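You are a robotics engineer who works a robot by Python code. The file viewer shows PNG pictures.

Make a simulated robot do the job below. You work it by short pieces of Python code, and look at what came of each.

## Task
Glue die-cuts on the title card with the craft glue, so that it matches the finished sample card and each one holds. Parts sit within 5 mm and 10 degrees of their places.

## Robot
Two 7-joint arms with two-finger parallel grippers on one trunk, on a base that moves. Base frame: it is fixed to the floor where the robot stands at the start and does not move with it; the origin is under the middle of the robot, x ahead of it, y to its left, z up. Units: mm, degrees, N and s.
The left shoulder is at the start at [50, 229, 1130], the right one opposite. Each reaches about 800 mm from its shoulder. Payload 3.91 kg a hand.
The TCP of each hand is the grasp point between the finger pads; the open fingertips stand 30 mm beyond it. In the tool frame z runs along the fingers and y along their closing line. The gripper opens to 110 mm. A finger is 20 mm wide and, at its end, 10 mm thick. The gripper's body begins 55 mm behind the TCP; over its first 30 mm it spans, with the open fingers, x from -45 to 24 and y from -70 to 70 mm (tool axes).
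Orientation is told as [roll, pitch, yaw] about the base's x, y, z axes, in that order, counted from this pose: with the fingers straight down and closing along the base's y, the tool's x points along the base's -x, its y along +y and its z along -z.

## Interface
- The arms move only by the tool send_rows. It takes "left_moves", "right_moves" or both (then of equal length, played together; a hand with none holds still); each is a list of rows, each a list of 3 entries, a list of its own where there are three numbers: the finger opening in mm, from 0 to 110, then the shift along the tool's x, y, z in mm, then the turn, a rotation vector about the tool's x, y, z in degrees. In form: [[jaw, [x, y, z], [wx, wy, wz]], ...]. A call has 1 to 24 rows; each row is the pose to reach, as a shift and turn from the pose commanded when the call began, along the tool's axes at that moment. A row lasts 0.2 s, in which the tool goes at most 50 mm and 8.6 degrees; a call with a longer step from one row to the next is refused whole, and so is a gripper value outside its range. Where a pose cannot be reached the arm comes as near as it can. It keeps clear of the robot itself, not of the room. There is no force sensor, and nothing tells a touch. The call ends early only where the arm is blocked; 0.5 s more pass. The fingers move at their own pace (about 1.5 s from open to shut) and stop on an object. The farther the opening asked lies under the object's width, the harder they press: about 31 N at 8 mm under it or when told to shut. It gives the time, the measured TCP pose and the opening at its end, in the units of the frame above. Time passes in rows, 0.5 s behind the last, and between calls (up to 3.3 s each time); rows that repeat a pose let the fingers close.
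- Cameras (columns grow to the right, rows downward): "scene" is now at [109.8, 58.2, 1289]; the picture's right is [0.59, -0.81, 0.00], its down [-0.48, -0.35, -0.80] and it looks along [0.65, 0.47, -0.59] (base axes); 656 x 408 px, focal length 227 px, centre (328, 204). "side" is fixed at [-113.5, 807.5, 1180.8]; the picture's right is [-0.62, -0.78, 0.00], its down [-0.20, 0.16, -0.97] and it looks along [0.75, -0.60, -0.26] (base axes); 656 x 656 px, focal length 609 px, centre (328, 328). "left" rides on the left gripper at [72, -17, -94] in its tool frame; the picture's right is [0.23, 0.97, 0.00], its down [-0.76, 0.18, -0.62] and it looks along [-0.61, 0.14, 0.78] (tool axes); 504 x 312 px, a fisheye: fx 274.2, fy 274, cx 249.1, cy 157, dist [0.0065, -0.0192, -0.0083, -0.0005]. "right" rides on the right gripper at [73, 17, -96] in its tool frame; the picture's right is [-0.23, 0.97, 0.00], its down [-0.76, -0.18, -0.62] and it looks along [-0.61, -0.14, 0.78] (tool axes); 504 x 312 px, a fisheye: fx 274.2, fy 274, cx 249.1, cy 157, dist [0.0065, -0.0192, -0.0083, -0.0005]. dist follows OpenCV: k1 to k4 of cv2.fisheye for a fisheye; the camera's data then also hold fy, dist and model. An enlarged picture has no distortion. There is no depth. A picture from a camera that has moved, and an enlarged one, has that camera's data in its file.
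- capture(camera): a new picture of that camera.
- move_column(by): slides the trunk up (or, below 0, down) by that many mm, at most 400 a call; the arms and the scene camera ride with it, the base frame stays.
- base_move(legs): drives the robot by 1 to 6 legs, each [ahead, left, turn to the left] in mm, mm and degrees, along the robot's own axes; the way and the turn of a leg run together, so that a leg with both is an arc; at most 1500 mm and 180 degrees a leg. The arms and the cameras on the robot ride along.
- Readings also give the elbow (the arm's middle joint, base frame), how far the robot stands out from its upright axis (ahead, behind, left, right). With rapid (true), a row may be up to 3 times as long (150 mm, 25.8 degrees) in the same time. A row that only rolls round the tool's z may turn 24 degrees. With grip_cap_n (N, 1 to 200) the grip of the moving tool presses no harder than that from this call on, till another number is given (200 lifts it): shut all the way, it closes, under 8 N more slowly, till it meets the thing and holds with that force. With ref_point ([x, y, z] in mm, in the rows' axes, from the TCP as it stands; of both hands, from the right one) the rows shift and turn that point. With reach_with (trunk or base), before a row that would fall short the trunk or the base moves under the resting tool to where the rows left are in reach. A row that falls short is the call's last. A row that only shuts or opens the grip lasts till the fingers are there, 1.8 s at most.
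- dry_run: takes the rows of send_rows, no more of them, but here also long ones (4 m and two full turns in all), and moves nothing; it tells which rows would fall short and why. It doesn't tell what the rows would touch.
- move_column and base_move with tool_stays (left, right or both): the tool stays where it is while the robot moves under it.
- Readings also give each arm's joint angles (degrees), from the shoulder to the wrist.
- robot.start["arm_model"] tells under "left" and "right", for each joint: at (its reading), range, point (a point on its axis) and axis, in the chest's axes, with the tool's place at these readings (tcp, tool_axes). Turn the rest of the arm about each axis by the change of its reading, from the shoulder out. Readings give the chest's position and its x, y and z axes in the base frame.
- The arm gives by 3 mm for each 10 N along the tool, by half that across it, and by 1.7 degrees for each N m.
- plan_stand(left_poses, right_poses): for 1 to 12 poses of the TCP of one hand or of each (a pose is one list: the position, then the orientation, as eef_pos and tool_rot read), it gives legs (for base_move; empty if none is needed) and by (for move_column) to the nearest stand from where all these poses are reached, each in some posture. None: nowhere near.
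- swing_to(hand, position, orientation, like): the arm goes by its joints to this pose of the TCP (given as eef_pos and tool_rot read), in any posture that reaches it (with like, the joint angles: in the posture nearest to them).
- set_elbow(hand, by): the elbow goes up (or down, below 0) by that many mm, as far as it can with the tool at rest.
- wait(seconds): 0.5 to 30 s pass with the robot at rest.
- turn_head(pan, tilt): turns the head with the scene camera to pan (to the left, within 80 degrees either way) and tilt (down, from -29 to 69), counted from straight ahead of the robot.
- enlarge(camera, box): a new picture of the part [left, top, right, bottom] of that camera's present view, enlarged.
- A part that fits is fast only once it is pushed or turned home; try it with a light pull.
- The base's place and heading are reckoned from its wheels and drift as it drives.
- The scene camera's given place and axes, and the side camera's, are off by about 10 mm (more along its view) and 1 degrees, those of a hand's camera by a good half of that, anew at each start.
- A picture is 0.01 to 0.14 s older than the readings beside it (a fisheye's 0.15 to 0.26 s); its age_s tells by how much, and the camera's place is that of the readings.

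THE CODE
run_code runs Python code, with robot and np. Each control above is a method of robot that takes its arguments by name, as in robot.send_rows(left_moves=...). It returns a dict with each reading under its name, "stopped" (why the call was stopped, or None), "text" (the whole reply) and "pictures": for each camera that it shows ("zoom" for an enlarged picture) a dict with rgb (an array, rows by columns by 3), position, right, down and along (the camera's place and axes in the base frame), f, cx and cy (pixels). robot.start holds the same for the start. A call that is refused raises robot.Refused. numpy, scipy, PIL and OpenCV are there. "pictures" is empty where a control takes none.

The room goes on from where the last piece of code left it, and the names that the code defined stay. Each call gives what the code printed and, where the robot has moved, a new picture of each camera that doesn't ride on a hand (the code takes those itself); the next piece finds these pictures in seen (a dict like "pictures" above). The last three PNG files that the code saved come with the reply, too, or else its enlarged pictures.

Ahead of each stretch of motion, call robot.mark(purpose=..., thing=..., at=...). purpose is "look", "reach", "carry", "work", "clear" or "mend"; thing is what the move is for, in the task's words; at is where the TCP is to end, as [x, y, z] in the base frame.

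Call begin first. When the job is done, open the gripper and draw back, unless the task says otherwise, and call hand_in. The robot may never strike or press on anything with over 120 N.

Request:
begin()

```text
The code runs in /workdir/runs/start0.
t: 0.0
left_eef_pos: [330.2, 374.8, 1054.7]
left_tool_rot: [0.0, 0.0, -0.1]
left_opening: 110.0
left_joint angles: [0.6, 109.4, 11.4, 120.5, 112.7, -90.0, 32.4]
left_elbow: [70.5, 521.7, 1238.1]
right_eef_pos: [284.9, 42.0, 1059.4]
right_tool_rot: [0.0, -0.1, 0.0]
right_opening: 110.0
right_joint angles: [93.6, 4.4, -70.1, 111.1, -79.0, 107.4, -71.0]
right_elbow: [359.9, -235.3, 1157.8]
trunk travel left (down, up): [-350.0, 153.0]
robot x, y, heading: [-3.0, -1.4, 0.1]
stands out: [419.0, 295.0, 592.0, 300.0]
chest position: [0.0, 0.3, 1130.2]
chest axes: [[1.0, 0.0, 0.0], [0.0, 1.0, 0.0], [0.0, 0.0, 1.0]]
head pan, tilt: [35.9, 36.4]
at 0 s; pictures: scene, side
```

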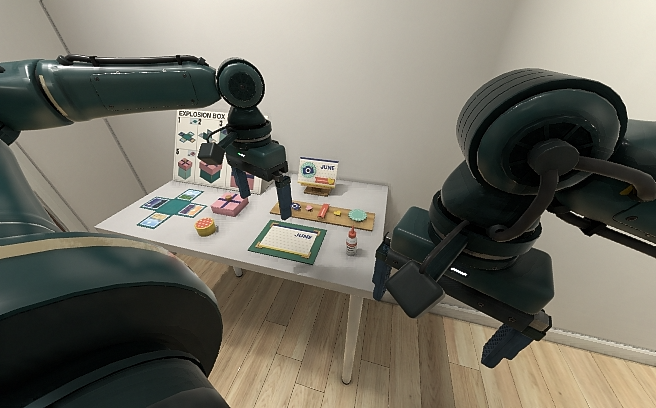

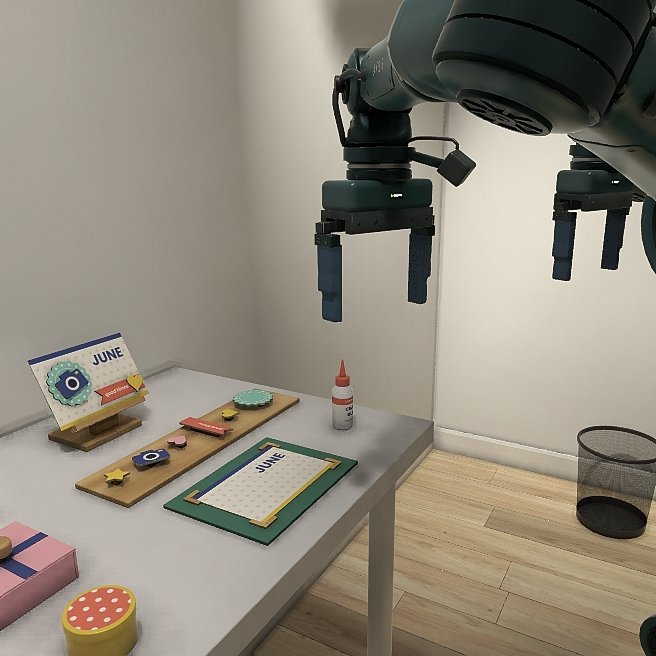

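```python
from PIL import Image
print(robot.start.keys())
print(robot.start['arm_model'])
for k,v in robot.start['pictures'].items():
    print(k,{a:b for a,b in v.items() if a!='rgb'})
Z={}
def zoom(cam,box,name):
    r=robot.enlarge(camera=cam,box=box)
    p=r['pictures']['zoom']; Z[name]=p
    Image.fromarray(p['rgb']).save(name+'.png')
    print(name,p['rgb'].shape,{a:b for a,b in p.items() if a!='rgb'})
    return p
zoom('side',[15,320,165,470],'s_sample')
zoom('side',[70,370,310,520],'s_tray')
zoom('side',[150,340,380,560],'s_card')
```

```text
dict_keys(['stopped', 'text', 't', 'left_eef_pos', 'left_tool_rot', 'left_opening', 'left_joint angles', 'left_elbow', 'right_eef_pos', 'right_tool_rot', 'right_opening', 'right_joint angles', 'right_elbow', 'trunk travel left (down, up)', 'robot x, y, heading', 'stands out', 'chest position', 'chest axes', 'head pan, tilt', 'pictures', 'arm_model'])
{'left': {'at': [0.57, 109.39, 11.41, 120.53, 112.73, -90.02, 32.37], 'range': [[-66.0, 170.0], [-23.0, 147.0], [-147.0, 147.0], [2.0, 144.0], [-164.0, 164.0], [-115.0, 115.0], [-172.0, 172.0]], 'point': [[50.0, 164.6, 0.0], [50.0, 229.0, 0.0], [49.7, 316.7, 30.9], [68.5, 520.1, 106.8], [159.5, 484.3, 114.6], [331.7, 375.0, 114.7], [331.7, 374.9, 59.7]], 'axis': [[0.0, -1.0, 0.0], [1.0, 0.0, 0.0099], [0.0033, -0.9433, -0.332], [0.207, 0.3255, -0.9226], [-0.8444, 0.5357, -0.0005], [-0.5357, -0.8444, 0.0008], [0.0003, 0.0007, 1.0]], 'slides': [False, False, False, False, False, False, False], 'tcp': [331.7, 374.8, -75.3], 'tool_axes': [[-1.0, 0.0004, 0.0003], [0.0004, 1.0, -0.0007], [-0.0003, -0.0007, -1.0]]}, 'right': {'at': [93.63, 4.43, -70.07, 111.08, -78.95, 107.4, -71.02], 'range': [[-66.0, 170.0], [-23.0, 147.0], [-147.0, 147.0], [2.0, 144.0], [-164.0, 164.0], [-115.0, 115.0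], [-172.0, 172.0]], 'point': [[50.0, -164.6, 0.0], [50.0, -229.0, 0.0], [142.5, -236.2, 5.9], [359.5, -234.2, 26.4], [348.6, -142.3, 58.8], [285.3, 41.8, 119.8], [285.3, 41.8, 64.8]], 'axis': [[0.0, -1.0, 0.0], [0.0633, 0.0, -0.998], [0.995, -0.0773, 0.0631], [-0.0858, -0.3399, 0.9366], [-0.3104, 0.9023, 0.299], [-0.9456, -0.3253, 0.0], [0.0, 0.0, -1.0]], 'slides': [False, False, False, False, False, False, False], 'tcp': [285.3, 41.8, -70.2], 'tool_axes': [[-1.0, -0.0001, 0.0], [-0.0001, 1.0, 0.0], [0.0, 0.0, -1.0]]}}
scene {'position': array([ 109.8,   58.2, 1289. ]), 'right': array([ 0.5858, -0.8105,  0.    ]), 'down': array([-0.4815, -0.348 , -0.8044]), 'along': array([ 0.652 ,  0.4712, -0.5941]), 'f': 227.3, 'cx': 328.0, 'cy': 204.0, 'age_s': 0.117}
right {'position': array([ 213.4,   57.9, 1156.5]), 'right': array([ 0.2267,  0.974 , -0.002 ]), 'down': array([ 0.7627, -0.1762,  0.6223]), 'along': array([ 0.6057, -0.1425, -0.7827]), 'f': 274.2, 'cx': 249.1, 'cy': 157.0, 'fy': 274.0, 'dist': array([ 0.0065, -0.0192, -0.0083, -0.0005]), 'model': 'fisheye', 'age_s': 0.212}
left {'position': array([ 261.2,  358.7, 1148.6]), 'right': array([-2.262e-01,  9.740e-01,  8.000e-04]), 'down': array([0.762 , 0.1764, 0.6231]), 'along': array([ 0.6067,  0.1417, -0.7821]), 'f': 274.2, 'cx': 249.1, 'cy': 157.0, 'fy': 274.0, 'dist': array([ 0.0065, -0.0192, -0.0083, -0.0005]), 'model': 'fisheye', 'age_s': 0.221}
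side {'position': array([-113.5,  807.5, 1180.8]), 'right': array([-0.625 , -0.7806,  0.    ]), 'down': array([-0.2024,  0.1621, -0.9658]), 'along': array([ 0.7539, -0.6037, -0.2593]), 'f': 609.3, 'cx': 328.0, 'cy': 328.0, 'age_s': 0.104}
s_sample (656, 656, 3) {'position': array([-113.5,  807.5, 1180.8]), 'right': array([-0.625 , -0.7806,  0.    ]), 'down': array([-0.2024,  0.1621, -0.9658]), 'along': array([ 0.7539, -0.6037, -0.2593]), 'f': 2664.8, 'cx': 1368.9, 'cy': 35.0, 'age_s': 0.104}
s_tray (656, 656, 3) {'position': array([-113.5,  807.5, 1180.8]), 'right': array([-0.625 , -0.7806,  0.    ]), 'down': array([-0.2024,  0.1621, -0.9658]), 'along': array([ 0.7539, -0.6037, -0.2593]), 'f': 1665.5, 'cx': 705.2, 'cy': 8.2, 'age_s': 0.104}
s_card (656, 656, 3) {'position': array([-113.5,  807.5, 1180.8]), 'right': array([-0.625 , -0.7806,  0.    ]), 'down': array([-0.2024,  0.1621, -0.9658]), 'along': array([ 0.7539, -0.6037, -0.2593]), 'f': 1737.9, 'cx': 507.7, 'cy': -20.0, 'age_s': 0.104}
at 0 s; pictures: s_sample.png, s_tray.png, s_card.png
```

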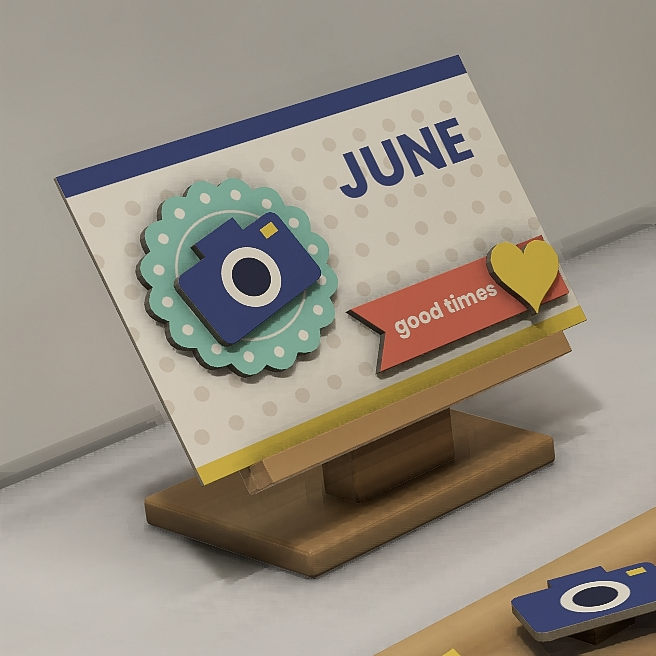

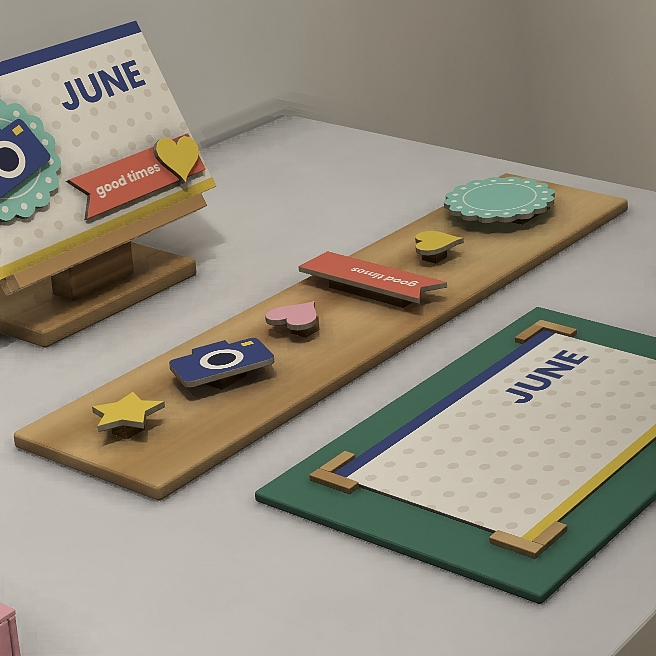

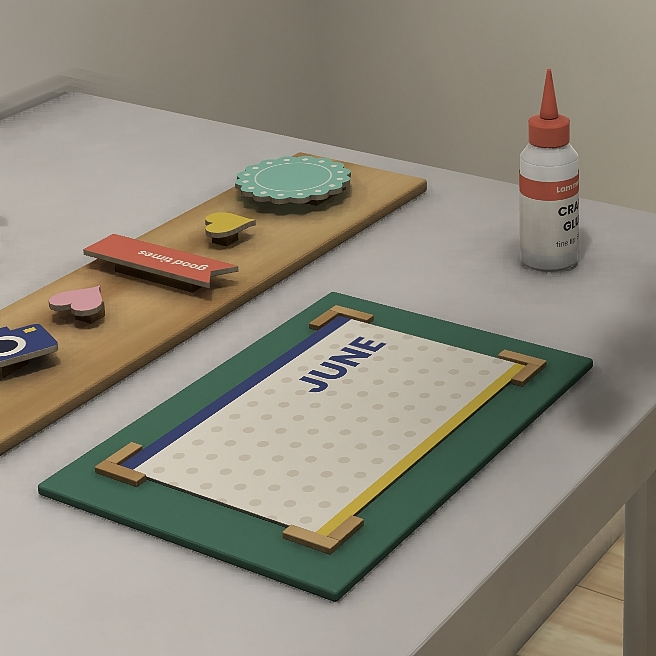

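```python
zoom('scene',[235,145,395,275],'h_all')
zoom('side',[290,345,400,455],'s_glue')
r=robot.capture(camera='left'); L0=r['pictures']['left']
r=robot.capture(camera='right'); R0=r['pictures']['right']
im=np.concatenate([L0['rgb'],R0['rgb']],0)
Image.fromarray(im).resize((1008,1248),Image.LANCZOS).save('hands.png')
```

```text
h_all (408, 656, 3) {'position': array([ 109.8,   58.2, 1289. ]), 'right': array([ 0.5858, -0.8105,  0.    ]), 'down': array([-0.4815, -0.348 , -0.8044]), 'along': array([ 0.652 ,  0.4712, -0.5941]), 'f': 713.5, 'cx': 368.8, 'cy': 185.2, 'age_s': 0.117}
s_glue (656, 656, 3) {'position': array([-113.5,  807.5, 1180.8]), 'right': array([-0.625 , -0.7806,  0.    ]), 'down': array([-0.2024,  0.1621, -0.9658]), 'along': array([ 0.7539, -0.6037, -0.2593]), 'f': 3633.8, 'cx': 226.6, 'cy': -101.4, 'age_s': 0.104}
at 0 s; pictures: h_all.png, s_glue.png, hands.png
```

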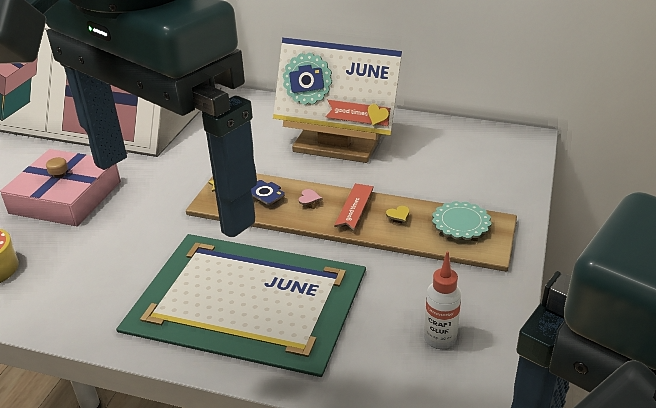

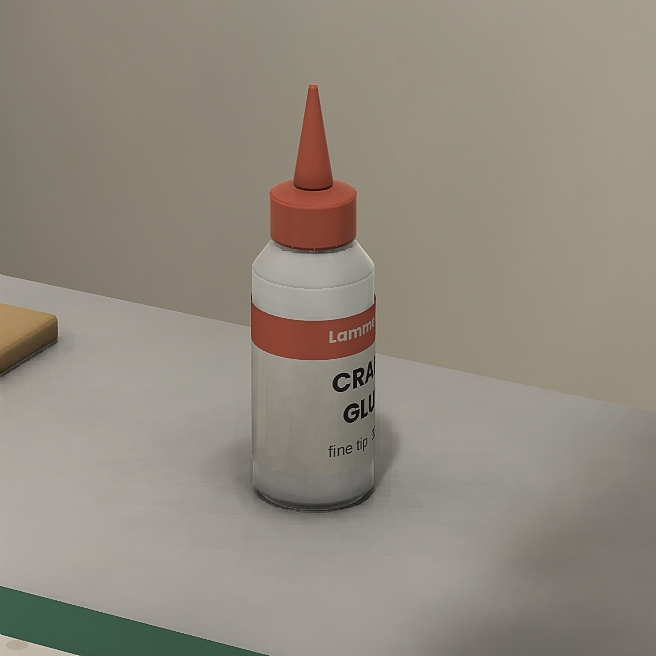

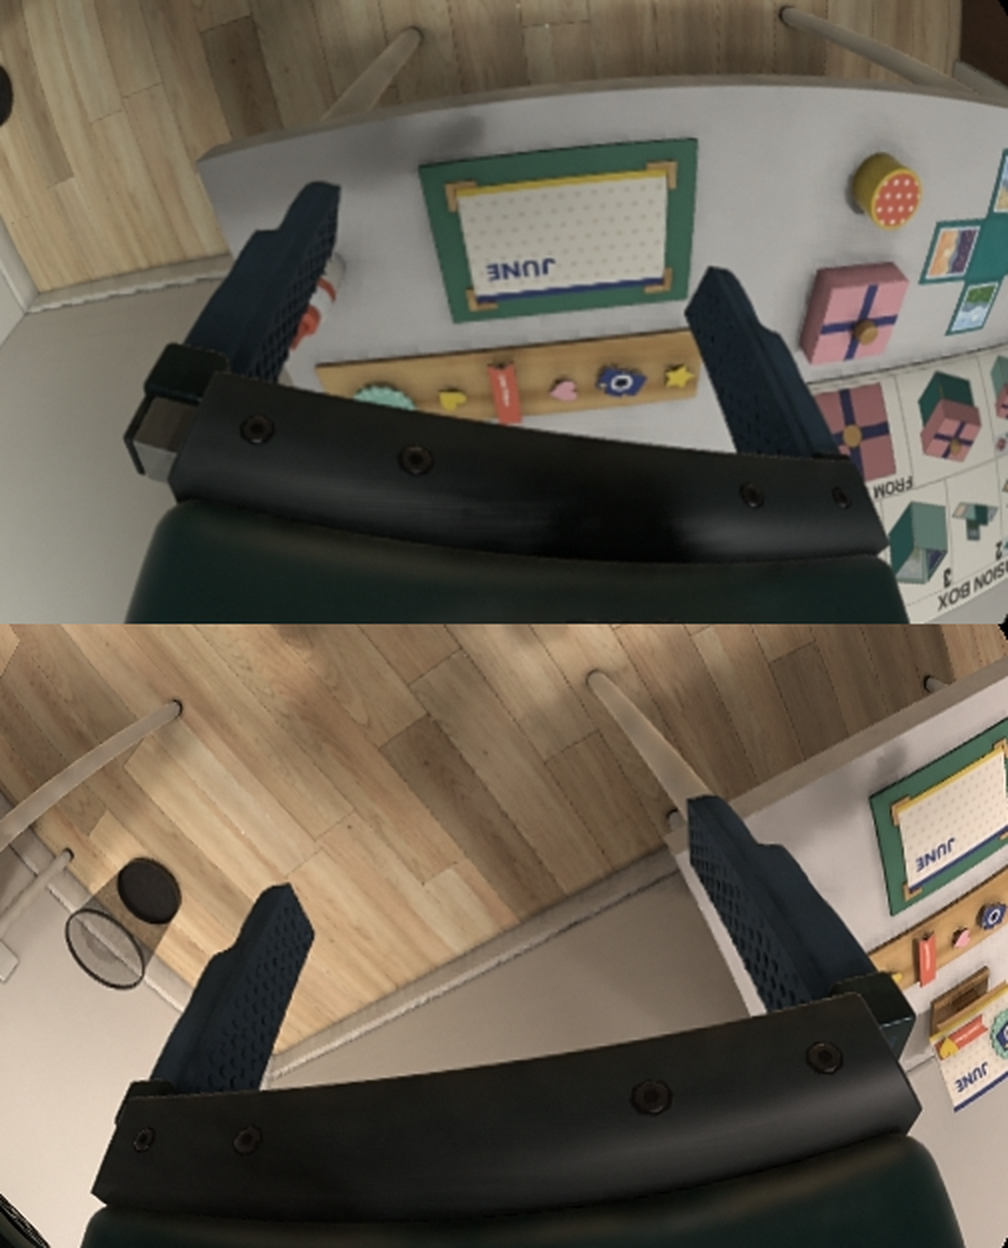

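```python
zoom('scene',[280,150,360,200],'h_sample')
zoom('scene',[240,212,336,272],'h_card')
zoom('scene',[312,212,392,262],'h_glue')
```

```text
h_sample (408, 656, 3) {'position': array([ 109.8,   58.2, 1289. ]), 'right': array([ 0.5858, -0.8105,  0.    ]), 'down': array([-0.4815, -0.348 , -0.8044]), 'along': array([ 0.652 ,  0.4712, -0.5941]), 'f': 1855.1, 'cx': 393.3, 'cy': 440.6, 'age_s': 0.117}
h_card (408, 656, 3) {'position': array([ 109.8,   58.2, 1289. ]), 'right': array([ 0.5858, -0.8105,  0.    ]), 'down': array([-0.4815, -0.348 , -0.8044]), 'along': array([ 0.652 ,  0.4712, -0.5941]), 'f': 1545.9, 'cx': 600.0, 'cy': -54.4, 'age_s': 0.117}
h_glue (408, 656, 3) {'position': array([ 109.8,   58.2, 1289. ]), 'right': array([ 0.5858, -0.8105,  0.    ]), 'down': array([-0.4815, -0.348 , -0.8044]), 'along': array([ 0.652 ,  0.4712, -0.5941]), 'f': 1855.1, 'cx': 132.2, 'cy': -65.3, 'age_s': 0.117}
at 0 s; pictures: h_sample.png, h_card.png, h_glue.png
```

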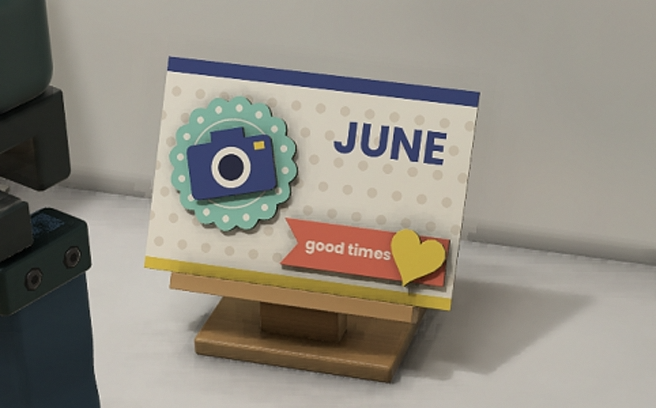

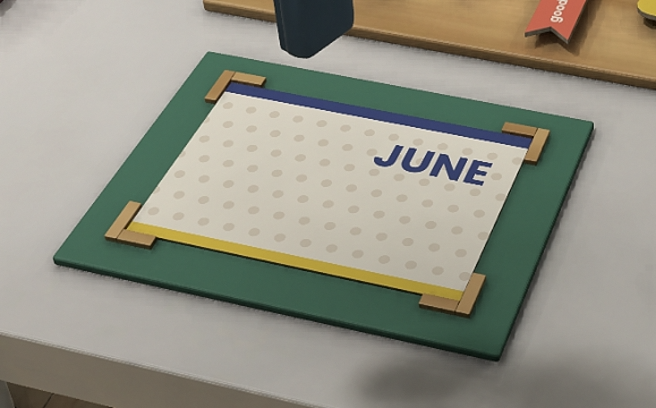

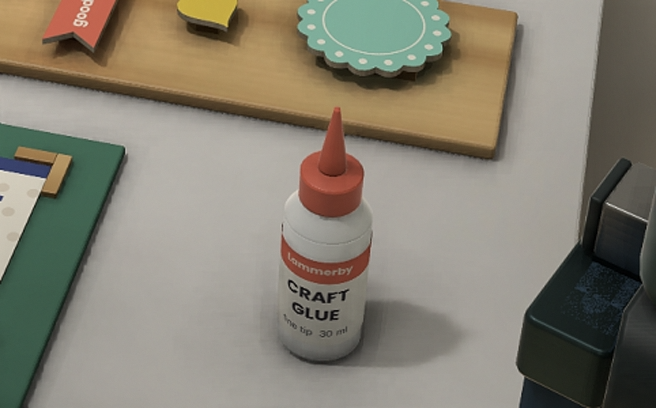

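```python
zoom('scene',[265,185,335,229],'h_tray1')
zoom('scene',[312,192,382,236],'h_tray2')
zoom('scene',[120,100,280,240],'h_poster')
```

```text
h_tray1 (408, 656, 3) {'position': array([ 109.8,   58.2, 1289. ]), 'right': array([ 0.5858, -0.8105,  0.    ]), 'down': array([-0.4815, -0.348 , -0.8044]), 'along': array([ 0.652 ,  0.4712, -0.5941]), 'f': 2108.1, 'cx': 587.6, 'cy': 176.2, 'age_s': 0.117}
h_tray2 (408, 656, 3) {'position': array([ 109.8,   58.2, 1289. ]), 'right': array([ 0.5858, -0.8105,  0.    ]), 'down': array([-0.4815, -0.348 , -0.8044]), 'along': array([ 0.652 ,  0.4712, -0.5941]), 'f': 2108.1, 'cx': 151.8, 'cy': 111.3, 'age_s': 0.117}
h_poster (408, 656, 3) {'position': array([ 109.8,   58.2, 1289. ]), 'right': array([ 0.5858, -0.8105,  0.    ]), 'down': array([-0.4815, -0.348 , -0.8044]), 'along': array([ 0.652 ,  0.4712, -0.5941]), 'f': 662.5, 'cx': 701.0, 'cy': 303.1, 'age_s': 0.117}
at 0 s; pictures: h_tray1.png, h_tray2.png, h_poster.png
```

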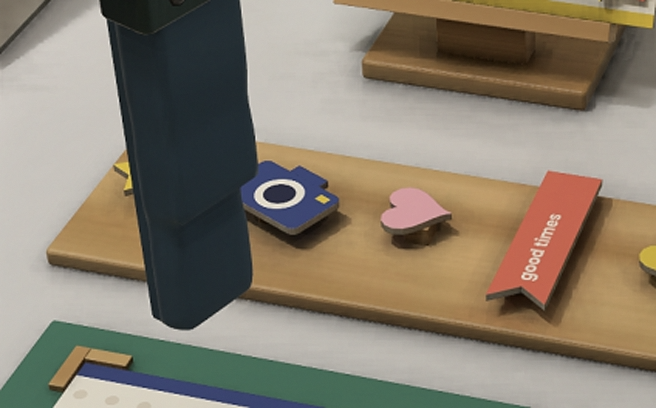

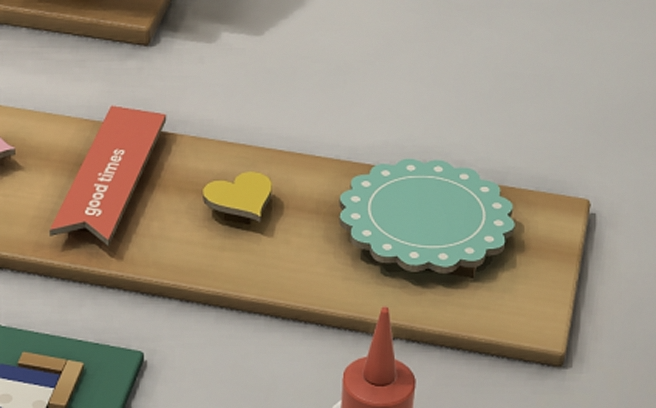

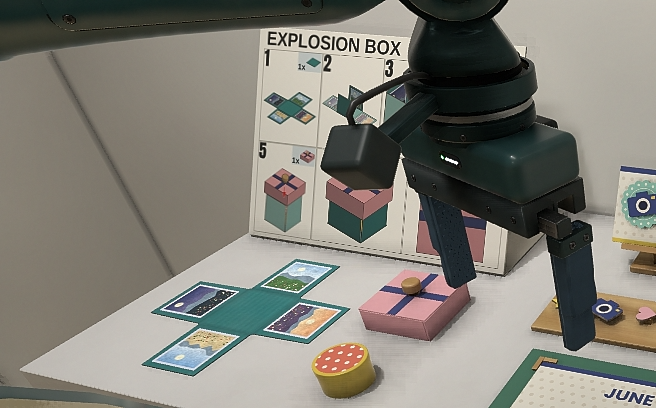

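```python
import cv2
np.set_printoptions(precision=1,suppress=True,linewidth=150)
def ray(p,u,v):
    if p.get('model')=='fisheye':
        K=np.array([[p['f'],0,p['cx']],[0,p['fy'],p['cy']],[0,0,1.]])
        x,y=cv2.fisheye.undistortPoints(np.array([[[u,v]]],float),K,np.array(p['dist'],float))[0,0]
    else:
        x,y=(u-p['cx'])/p['f'],(v-p['cy'])/p['f']
    d=p['along']+x*p['right']+y*p['down']
    return np.array(p['position'],float),d/np.linalg.norm(d)
def tri(*obs):
    A=np.zeros((3,3));b=np.zeros(3);rs=[]
    for p,u,v in obs:
        o,d=ray(Z[p] if isinstance(p,str) else p,u,v);M=np.eye(3)-np.outer(d,d);A+=M;b+=M@o;rs.append((o,M))
    X=np.linalg.solve(A,b)
    return X,[round(float(np.linalg.norm(M@(X-o))),1) for o,M in rs]
def onz(p,u,v,z):
    o,d=ray(Z[p] if isinstance(p,str) else p,u,v);return o+d*(z-o[2])/d[2]
pts={'matFR':(('s_card',332,293),('h_card',594,122)),
'matNR':(('s_card',592,360),('h_card',499,356)),
'matNL':(('s_card',335,595),('h_card',54,259)),
'matFL':(('s_card',39,487),('h_card',209,52)),
'tip':(('s_glue',313,85),('h_glue',337,107)),
'trayNR':(('s_tray',627,199),('h_tray2',564,356)),
'trayNL':(('s_tray',161,488),('h_tray1',48,252)),
'sTL':(('s_sample',55,178),('h_sample',169,56)),
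'sTR':(('s_sample',459,55),('h_sample',480,92)),
'sBR':(('s_sample',586,320),('h_sample',450,310)),
'sBL':(('s_sample',203,485),('h_sample',144,268)),
'doily':(('s_tray',499,198),('h_tray2',427,211)),
'cam':(('s_tray',222,359),('h_tray1',279,193)),
}
for k,o in pts.items(): print(k,*tri(*o))
```

```text
matFR [549.4 377.9 799.7] [12.4, 12.4]
matNR [414.5 325.5 802.7] [11.2, 11.2]
matNL [344.5 511.4 799.2] [9.9, 9.9]
matFL [478.9 564.  797.1] [11.2, 11.2]
tip [514.3 268.7 902.5] [12.2, 12.2]
trayNR [631.2 259.4 803.6] [14.4, 14.4]
trayNL [504.  594.6 799.3] [11.4, 11.4]
sTL [723.5 635.7 919.2] [13.8, 13.8]
sTR [778.  491.8 920.4] [14.4, 14.4]
sBR [729.1 472.5 832.8] [14.1, 14.1]
sBL [674.4 615.8 831.4] [13.8, 13.8]
doily [660.3 331.  813.1] [13.6, 13.6]
cam [572.1 537.7 812.2] [12.4, 12.4]
at 0 s; pictures: none, as the robot has not moved
```

```python
ST={}
def state(r): return {k:v for k,v in r.items() if k not in('pictures','text','arm_model')}
S0=state(robot.start)
zoom('left',[200,55,360,175],'l0_card')
zoom('left',[150,150,360,225],'l0_tray')
zoom('side',[305,215,445,335],'s_lfing')
```

```text
l0_card (504, 504, 3) {'position': array([ 261.2,  358.7, 1148.6]), 'right': array([-0.2,  1. ,  0. ]), 'down': array([0.8, 0.2, 0.6]), 'along': array([ 0.6,  0.1, -0.8]), 'f': 786.9, 'cx': 149.2, 'cy': 387.7, 'age_s': 0.221}
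l0_tray (504, 504, 3) {'position': array([ 261.2,  358.7, 1148.6]), 'right': array([-0.2,  1. ,  0. ]), 'down': array([0.8, 0.2, 0.6]), 'along': array([ 0.6,  0.1, -0.8]), 'f': 611.7, 'cx': 236.1, 'cy': 177.9, 'age_s': 0.221}
s_lfing (656, 656, 3) {'position': array([-113.5,  807.5, 1180.8]), 'right': array([-0.6, -0.8,  0. ]), 'down': array([-0.2,  0.2, -1. ]), 'along': array([ 0.8, -0.6, -0.3]), 'f': 2855.2, 'cx': 107.8, 'cy': 576.3, 'age_s': 0.104}
at 0 s; pictures: l0_card.png, l0_tray.png, s_lfing.png
```

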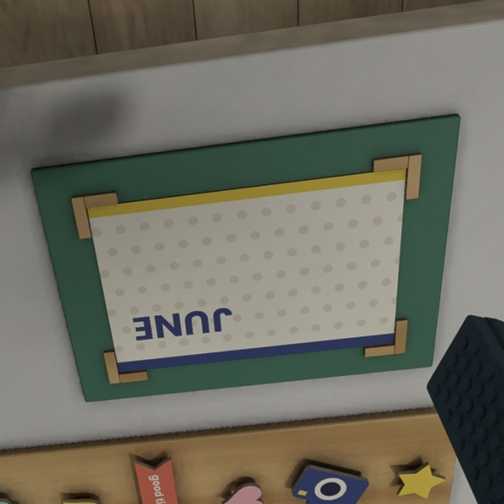

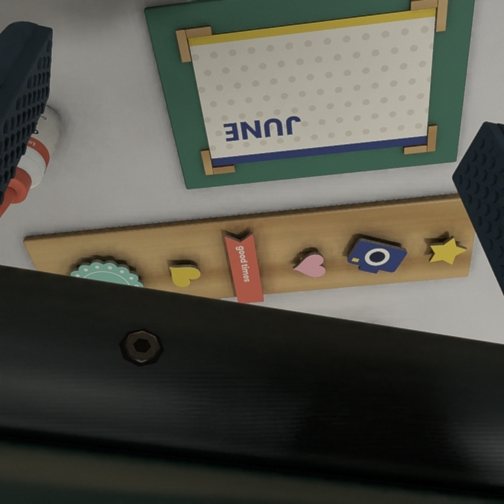

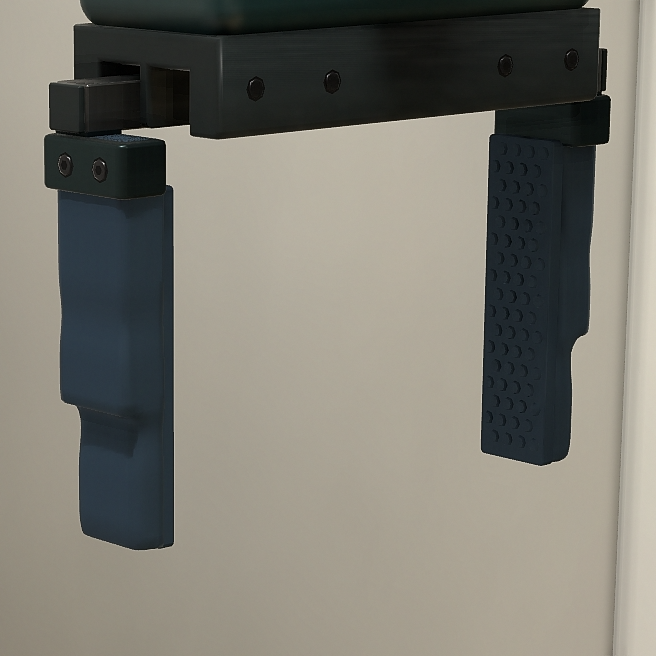

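```python
zoom('side',[322,352,362,392],'s_tip')
zoom('side',[172,365,282,475],'s_p1')
zoom('side',[90,410,200,520],'s_p2')
```

```text
s_tip (656, 656, 3) {'position': array([-113.5,  807.5, 1180.8]), 'right': array([-0.6, -0.8,  0. ]), 'down': array([-0.2,  0.2, -1. ]), 'along': array([ 0.8, -0.6, -0.3]), 'f': 9749.3, 'cx': 104.0, 'cy': -376.0, 'age_s': 0.104}
s_p1 (656, 656, 3) {'position': array([-113.5,  807.5, 1180.8]), 'right': array([-0.6, -0.8,  0. ]), 'down': array([-0.2,  0.2, -1. ]), 'along': array([ 0.8, -0.6, -0.3]), 'f': 3633.8, 'cx': 930.3, 'cy': -220.7, 'age_s': 0.104}
s_p2 (656, 656, 3) {'position': array([-113.5,  807.5, 1180.8]), 'right': array([-0.6, -0.8,  0. ]), 'down': array([-0.2,  0.2, -1. ]), 'along': array([ 0.8, -0.6, -0.3]), 'f': 3633.8, 'cx': 1419.3, 'cy': -489.0, 'age_s': 0.104}
at 0 s; pictures: s_tip.png, s_p1.png, s_p2.png
```

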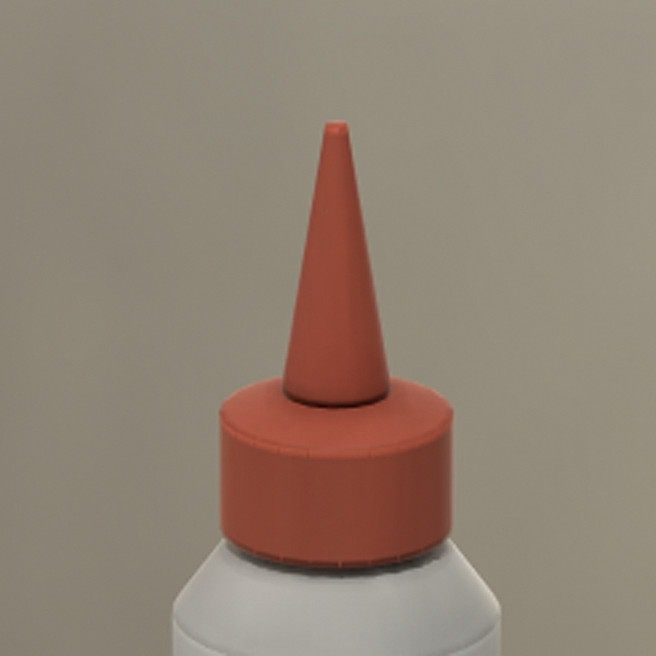

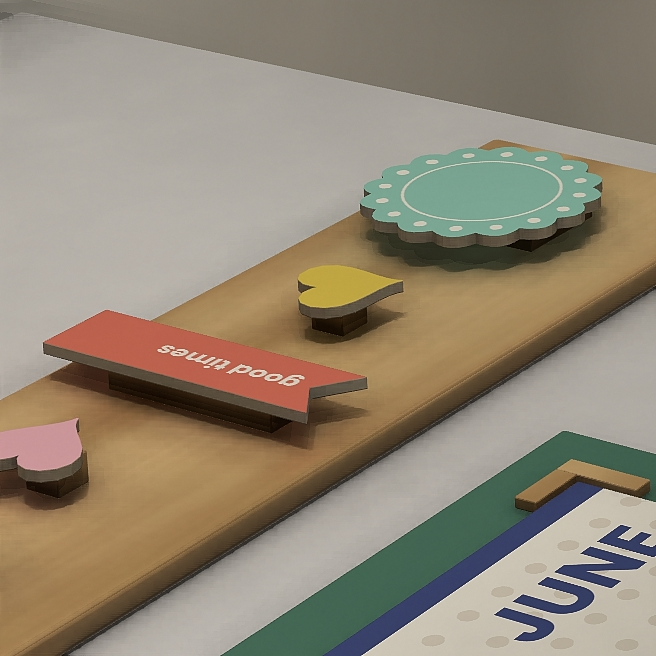

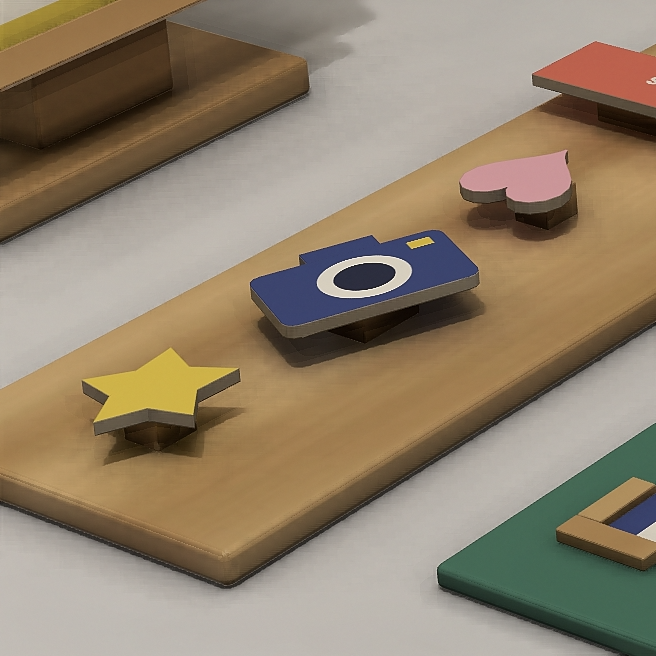

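```python
from scipy import ndimage as ndi
from scipy.optimize import least_squares
from scipy.spatial.transform import Rotation as Rot
SC=6.0; W,H=150.,100.; MG=10
def c2t(a,b): return np.array([(a+W/2+MG)*SC,(H/2-b+MG)*SC])
TS=(int((W+2*MG)*SC),int((H+2*MG)*SC))
tc=np.float32([c2t(-75,50),c2t(75,50),c2t(75,-50),c2t(-75,-50)])
Q={'l0_card':[(395,345),(119,373),(88,208),(406,169)],
's_card':[(122,464),(341,315),(525,364),(324,538)],
'h_card':[(231,81),(533,137),(461,301),(127,230)],
's_sample':[(57,177),(459,55),(586,320),(203,485)],
'h_sample':[(169,56),(480,92),(450,310),(144,268)]}
HM={}
def rect(n): return cv2.warpPerspective(Z[n]['rgb'],HM[n],TS,flags=cv2.INTER_CUBIC|cv2.WARP_INVERSE_MAP)
for n,q in Q.items(): HM[n]=cv2.getPerspectiveTransform(tc,np.float32(q))
Image.fromarray(rect('l0_card')).save('a.png')
Image.fromarray(rect('s_sample')).save('b.png')
Image.fromarray(rect('h_sample')).save('c.png')
```

```text
at 0 s; pictures: a.png, b.png, c.png
```

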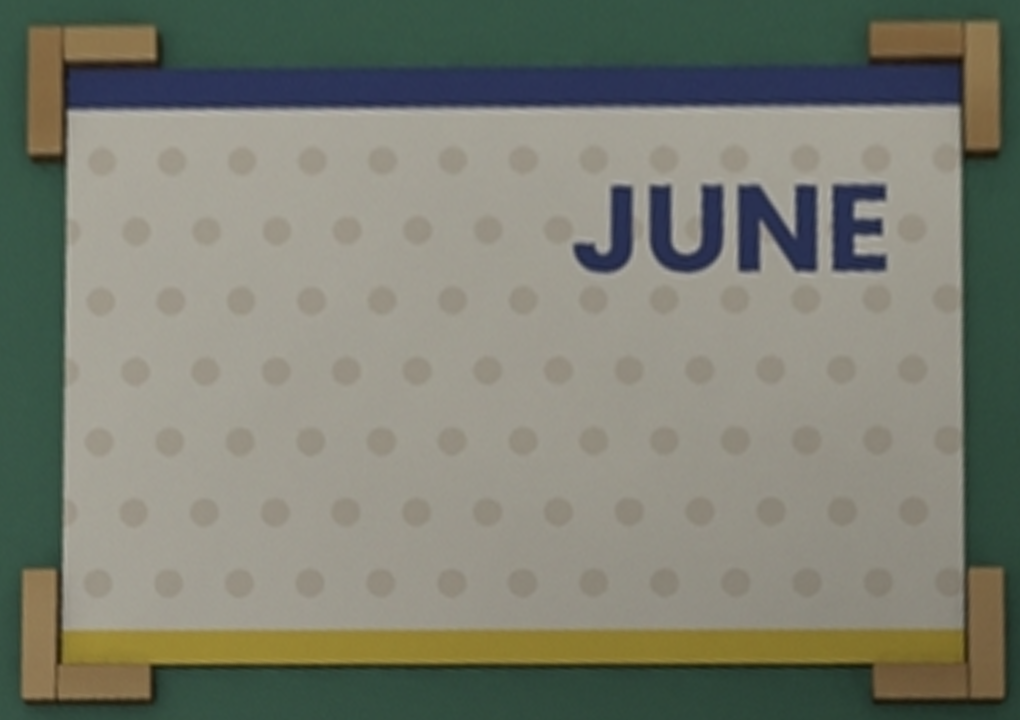

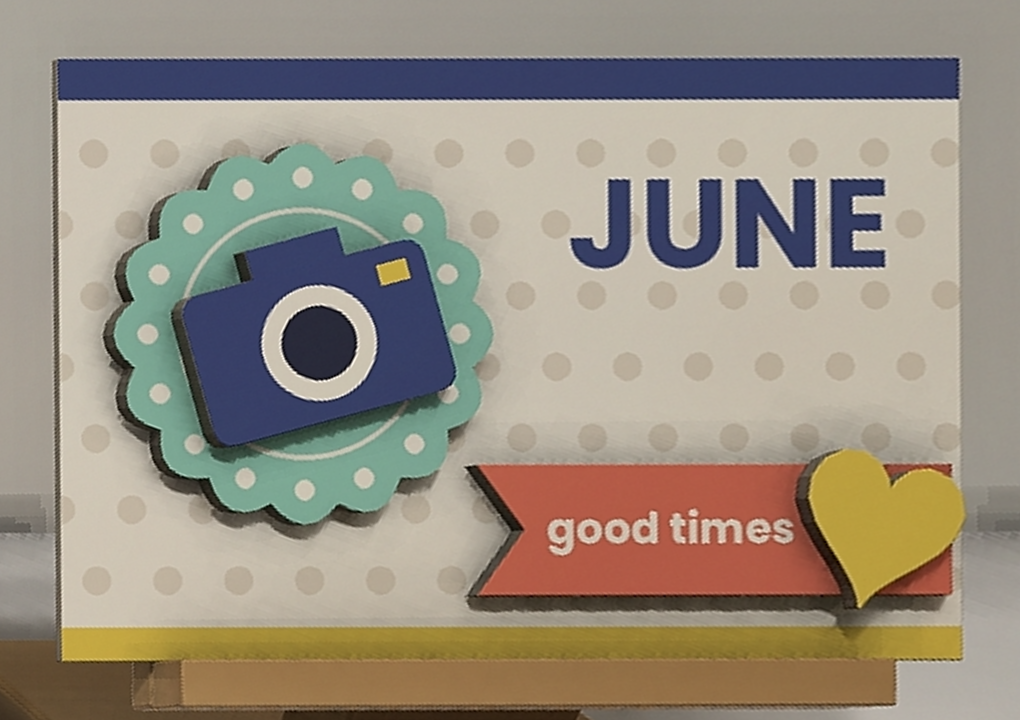

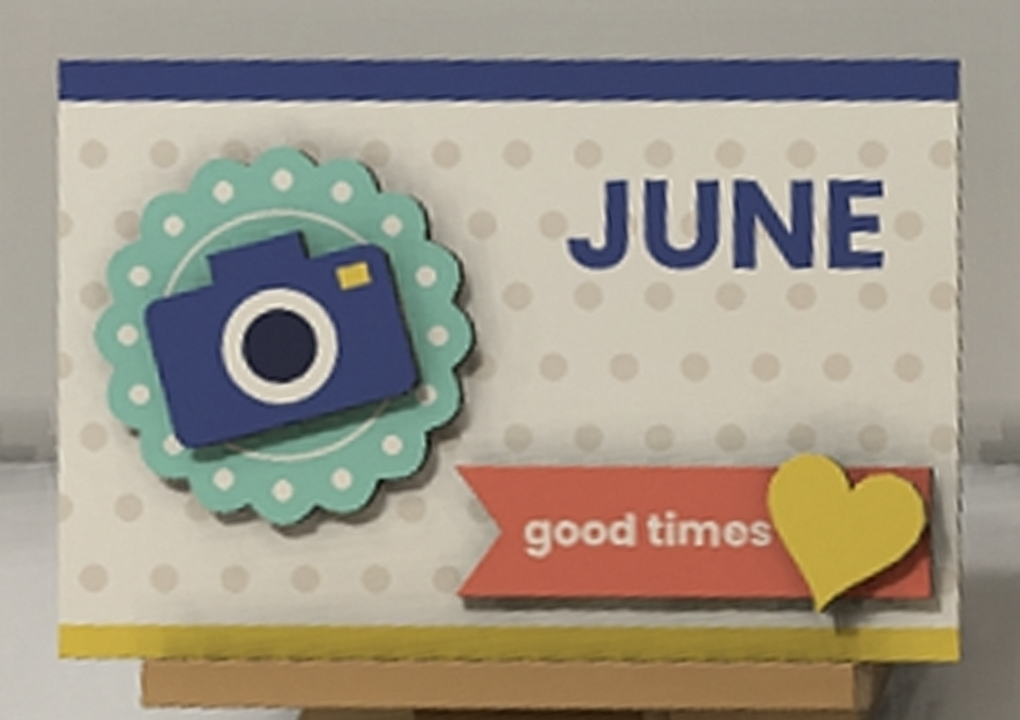

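```python
PITCH=11.8
LAT=np.array([(-69.3+PITCH*(i+0.5*(j%2)),34.4-PITCH*j) for j in range(7) for i in range(13) if -69.3+PITCH*(i+0.5*(j%2))<70])
rr=14.2; yy,xx=np.mgrid[-26:27,-26:27]
TPL=cv2.GaussianBlur((np.hypot(xx,yy)>rr).astype(np.float32),(0,0),2.0)
def finddots(n,win=14,thr=0.88,iters=2):
    for it in range(iters):
        g=rect(n).astype(np.float32); g=cv2.GaussianBlur(g.mean(2),(0,0),1.5)
        m=cv2.matchTemplate(g,TPL,cv2.TM_CCOEFF_NORMED)
        A=[];B=[]
        for a,b in LAT:
            x,y=np.round(c2t(a,b)).astype(int)-26
            w=m[y-win:y+win+1,x-win:x+win+1]
            j,i=np.unravel_index(w.argmax(),w.shape)
            if w[j,i]<thr or not(0<i<2*win and 0<j<2*win): continue
            dx=0.5*(w[j,i-1]-w[j,i+1])/(w[j,i-1]-2*w[j,i]+w[j,i+1]); dy=0.5*(w[j-1,i]-w[j+1,i])/(w[j-1,i]-2*w[j,i]+w[j+1,i])
            A.append((a,b));B.append((x+26-win+i+dx,y+26-win+j+dy))
        if len(A)<6: print(n,'few dots',len(A)); return None
        A=np.array(A);B=cv2.perspectiveTransform(np.array([B]),HM[n])[0]
        T=np.array([c2t(*q) for q in A])
        Hh,inl=cv2.findHomography(T,B,cv2.RANSAC,1.5); inl=inl.ravel()>0
        HM[n]=cv2.findHomography(T[inl],B[inl],0)[0]
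    e=cv2.perspectiveTransform(np.array([T[inl]]),HM[n])[0]-B[inl]
    print(n,inl.sum(),'dots rms %.2f'%np.sqrt((e**2).mean()))
    return A[inl],B[inl]
DOTS={n:finddots(n) for n in Q}
zoom('side',[535,195,645,305],'s_rfing')
zoom('scene',[222,160,302,225],'h_lfing')
zoom('scene',[360,225,560,380],'h_rfing')
```

```text
l0_card 79 dots rms 0.13
s_card 73 dots rms 0.10
h_card 77 dots rms 0.12
s_sample 27 dots rms 0.26
h_sample 25 dots rms 0.26
s_rfing (656, 656, 3) {'position': array([-113.5,  807.5, 1180.8]), 'right': array([-0.6, -0.8,  0. ]), 'down': array([-0.2,  0.2, -1. ]), 'along': array([ 0.8, -0.6, -0.3]), 'f': 3633.8, 'cx': -1234.5, 'cy': 793.2, 'age_s': 0.104}
h_lfing (408, 656, 3) {'position': array([ 109.8,   58.2, 1289. ]), 'right': array([ 0.6, -0.8,  0. ]), 'down': array([-0.5, -0.3, -0.8]), 'along': array([ 0.7,  0.5, -0.6]), 'f': 1427.0, 'cx': 742.3, 'cy': 276.2, 'age_s': 0.117}
h_rfing (408, 656, 3) {'position': array([ 109.8,   58.2, 1289. ]), 'right': array([ 0.6, -0.8,  0. ]), 'down': array([-0.5, -0.3, -0.8]), 'along': array([ 0.7,  0.5, -0.6]), 'f': 598.4, 'cx': -19.5, 'cy': -55.3, 'age_s': 0.117}
at 0 s; pictures: s_rfing.png, h_lfing.png, h_rfing.png
```

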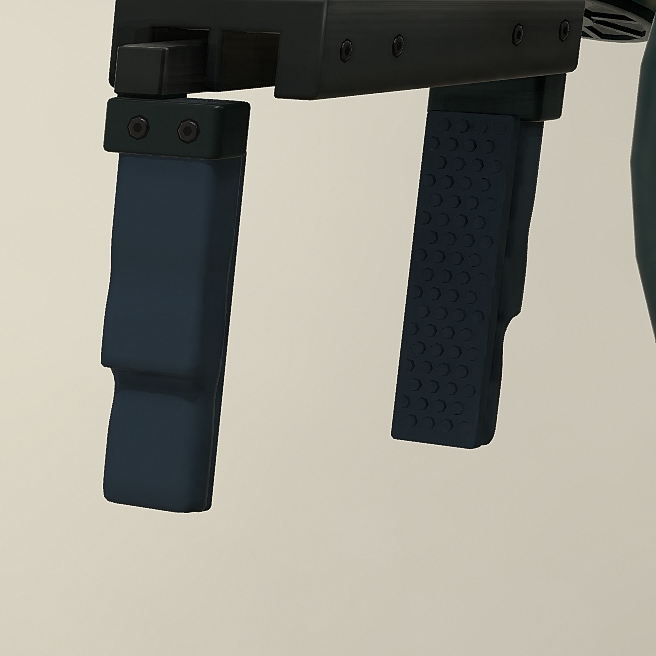

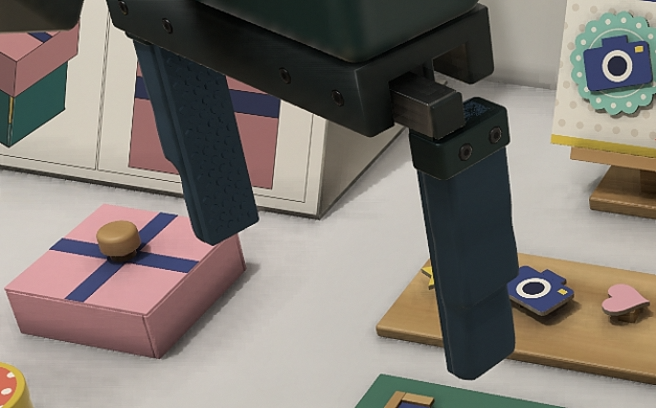

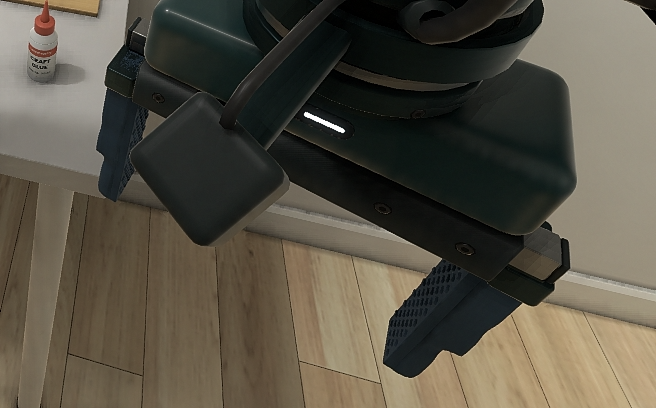

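```python
zoom('left',[110,80,250,250],'l0_f1')
zoom('left',[320,120,450,270],'l0_f2')
zoom('right',[410,40,504,250],'r0_card')
```

```text
l0_f1 (504, 504, 3) {'position': array([ 261.2,  358.7, 1148.6]), 'right': array([-0.2,  1. ,  0. ]), 'down': array([0.8, 0.2, 0.6]), 'along': array([ 0.6,  0.1, -0.8]), 'f': 713.3, 'cx': 458.0, 'cy': 226.1, 'age_s': 0.221}
l0_f2 (504, 504, 3) {'position': array([ 261.2,  358.7, 1148.6]), 'right': array([-0.2,  1. ,  0. ]), 'down': array([0.8, 0.2, 0.6]), 'along': array([ 0.6,  0.1, -0.8]), 'f': 696.1, 'cx': -184.6, 'cy': 116.8, 'age_s': 0.221}
r0_card (504, 504, 3) {'position': array([ 213.4,   57.9, 1156.5]), 'right': array([ 0.2,  1. , -0. ]), 'down': array([ 0.8, -0.2,  0.6]), 'along': array([ 0.6, -0.1, -0.8]), 'f': 393.0, 'cx': -192.4, 'cy': 287.8, 'age_s': 0.212}
at 0 s; pictures: l0_f1.png, l0_f2.png, r0_card.png
```

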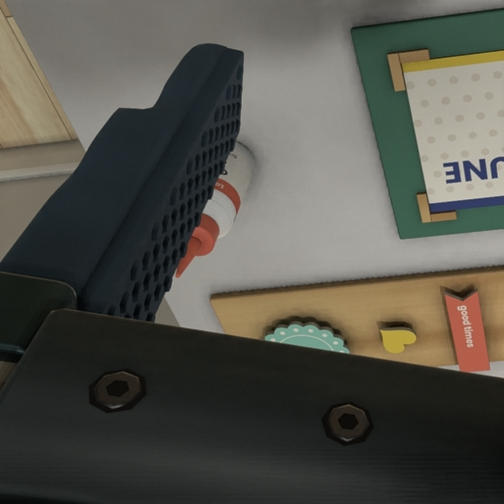

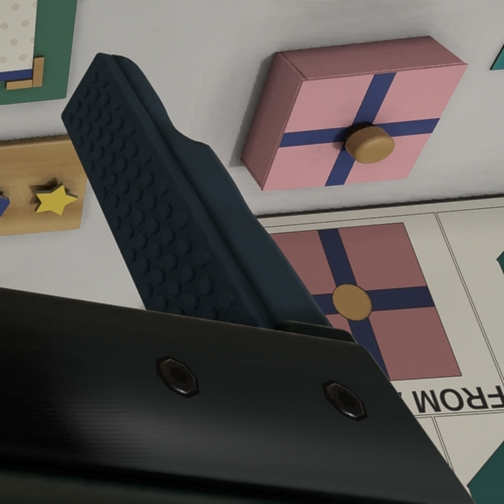

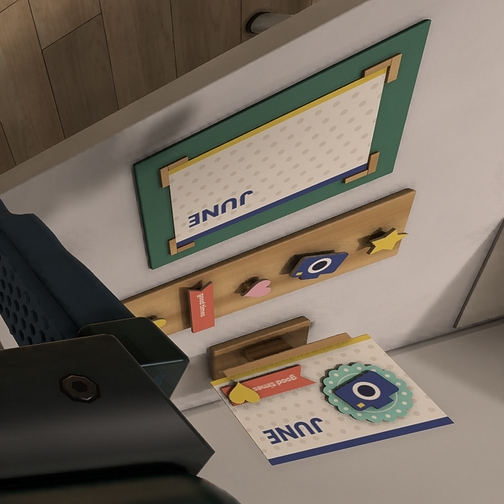

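```python
zoom('right',[50,120,190,280],'r0_f1')
zoom('right',[305,75,445,255],'r0_f2')
```

```text
r0_f1 (504, 504, 3) {'position': array([ 213.4,   57.9, 1156.5]), 'right': array([ 0.2,  1. , -0. ]), 'down': array([ 0.8, -0.2,  0.6]), 'along': array([ 0.6, -0.1, -0.8]), 'f': 646.1, 'cx': 643.1, 'cy': 107.7, 'age_s': 0.212}
r0_f2 (504, 504, 3) {'position': array([ 213.4,   57.9, 1156.5]), 'right': array([ 0.2,  1. , -0. ]), 'down': array([ 0.8, -0.2,  0.6]), 'along': array([ 0.6, -0.1, -0.8]), 'f': 595.9, 'cx': -86.3, 'cy': 226.9, 'age_s': 0.212}
at 0 s; pictures: r0_f1.png, r0_f2.png
```

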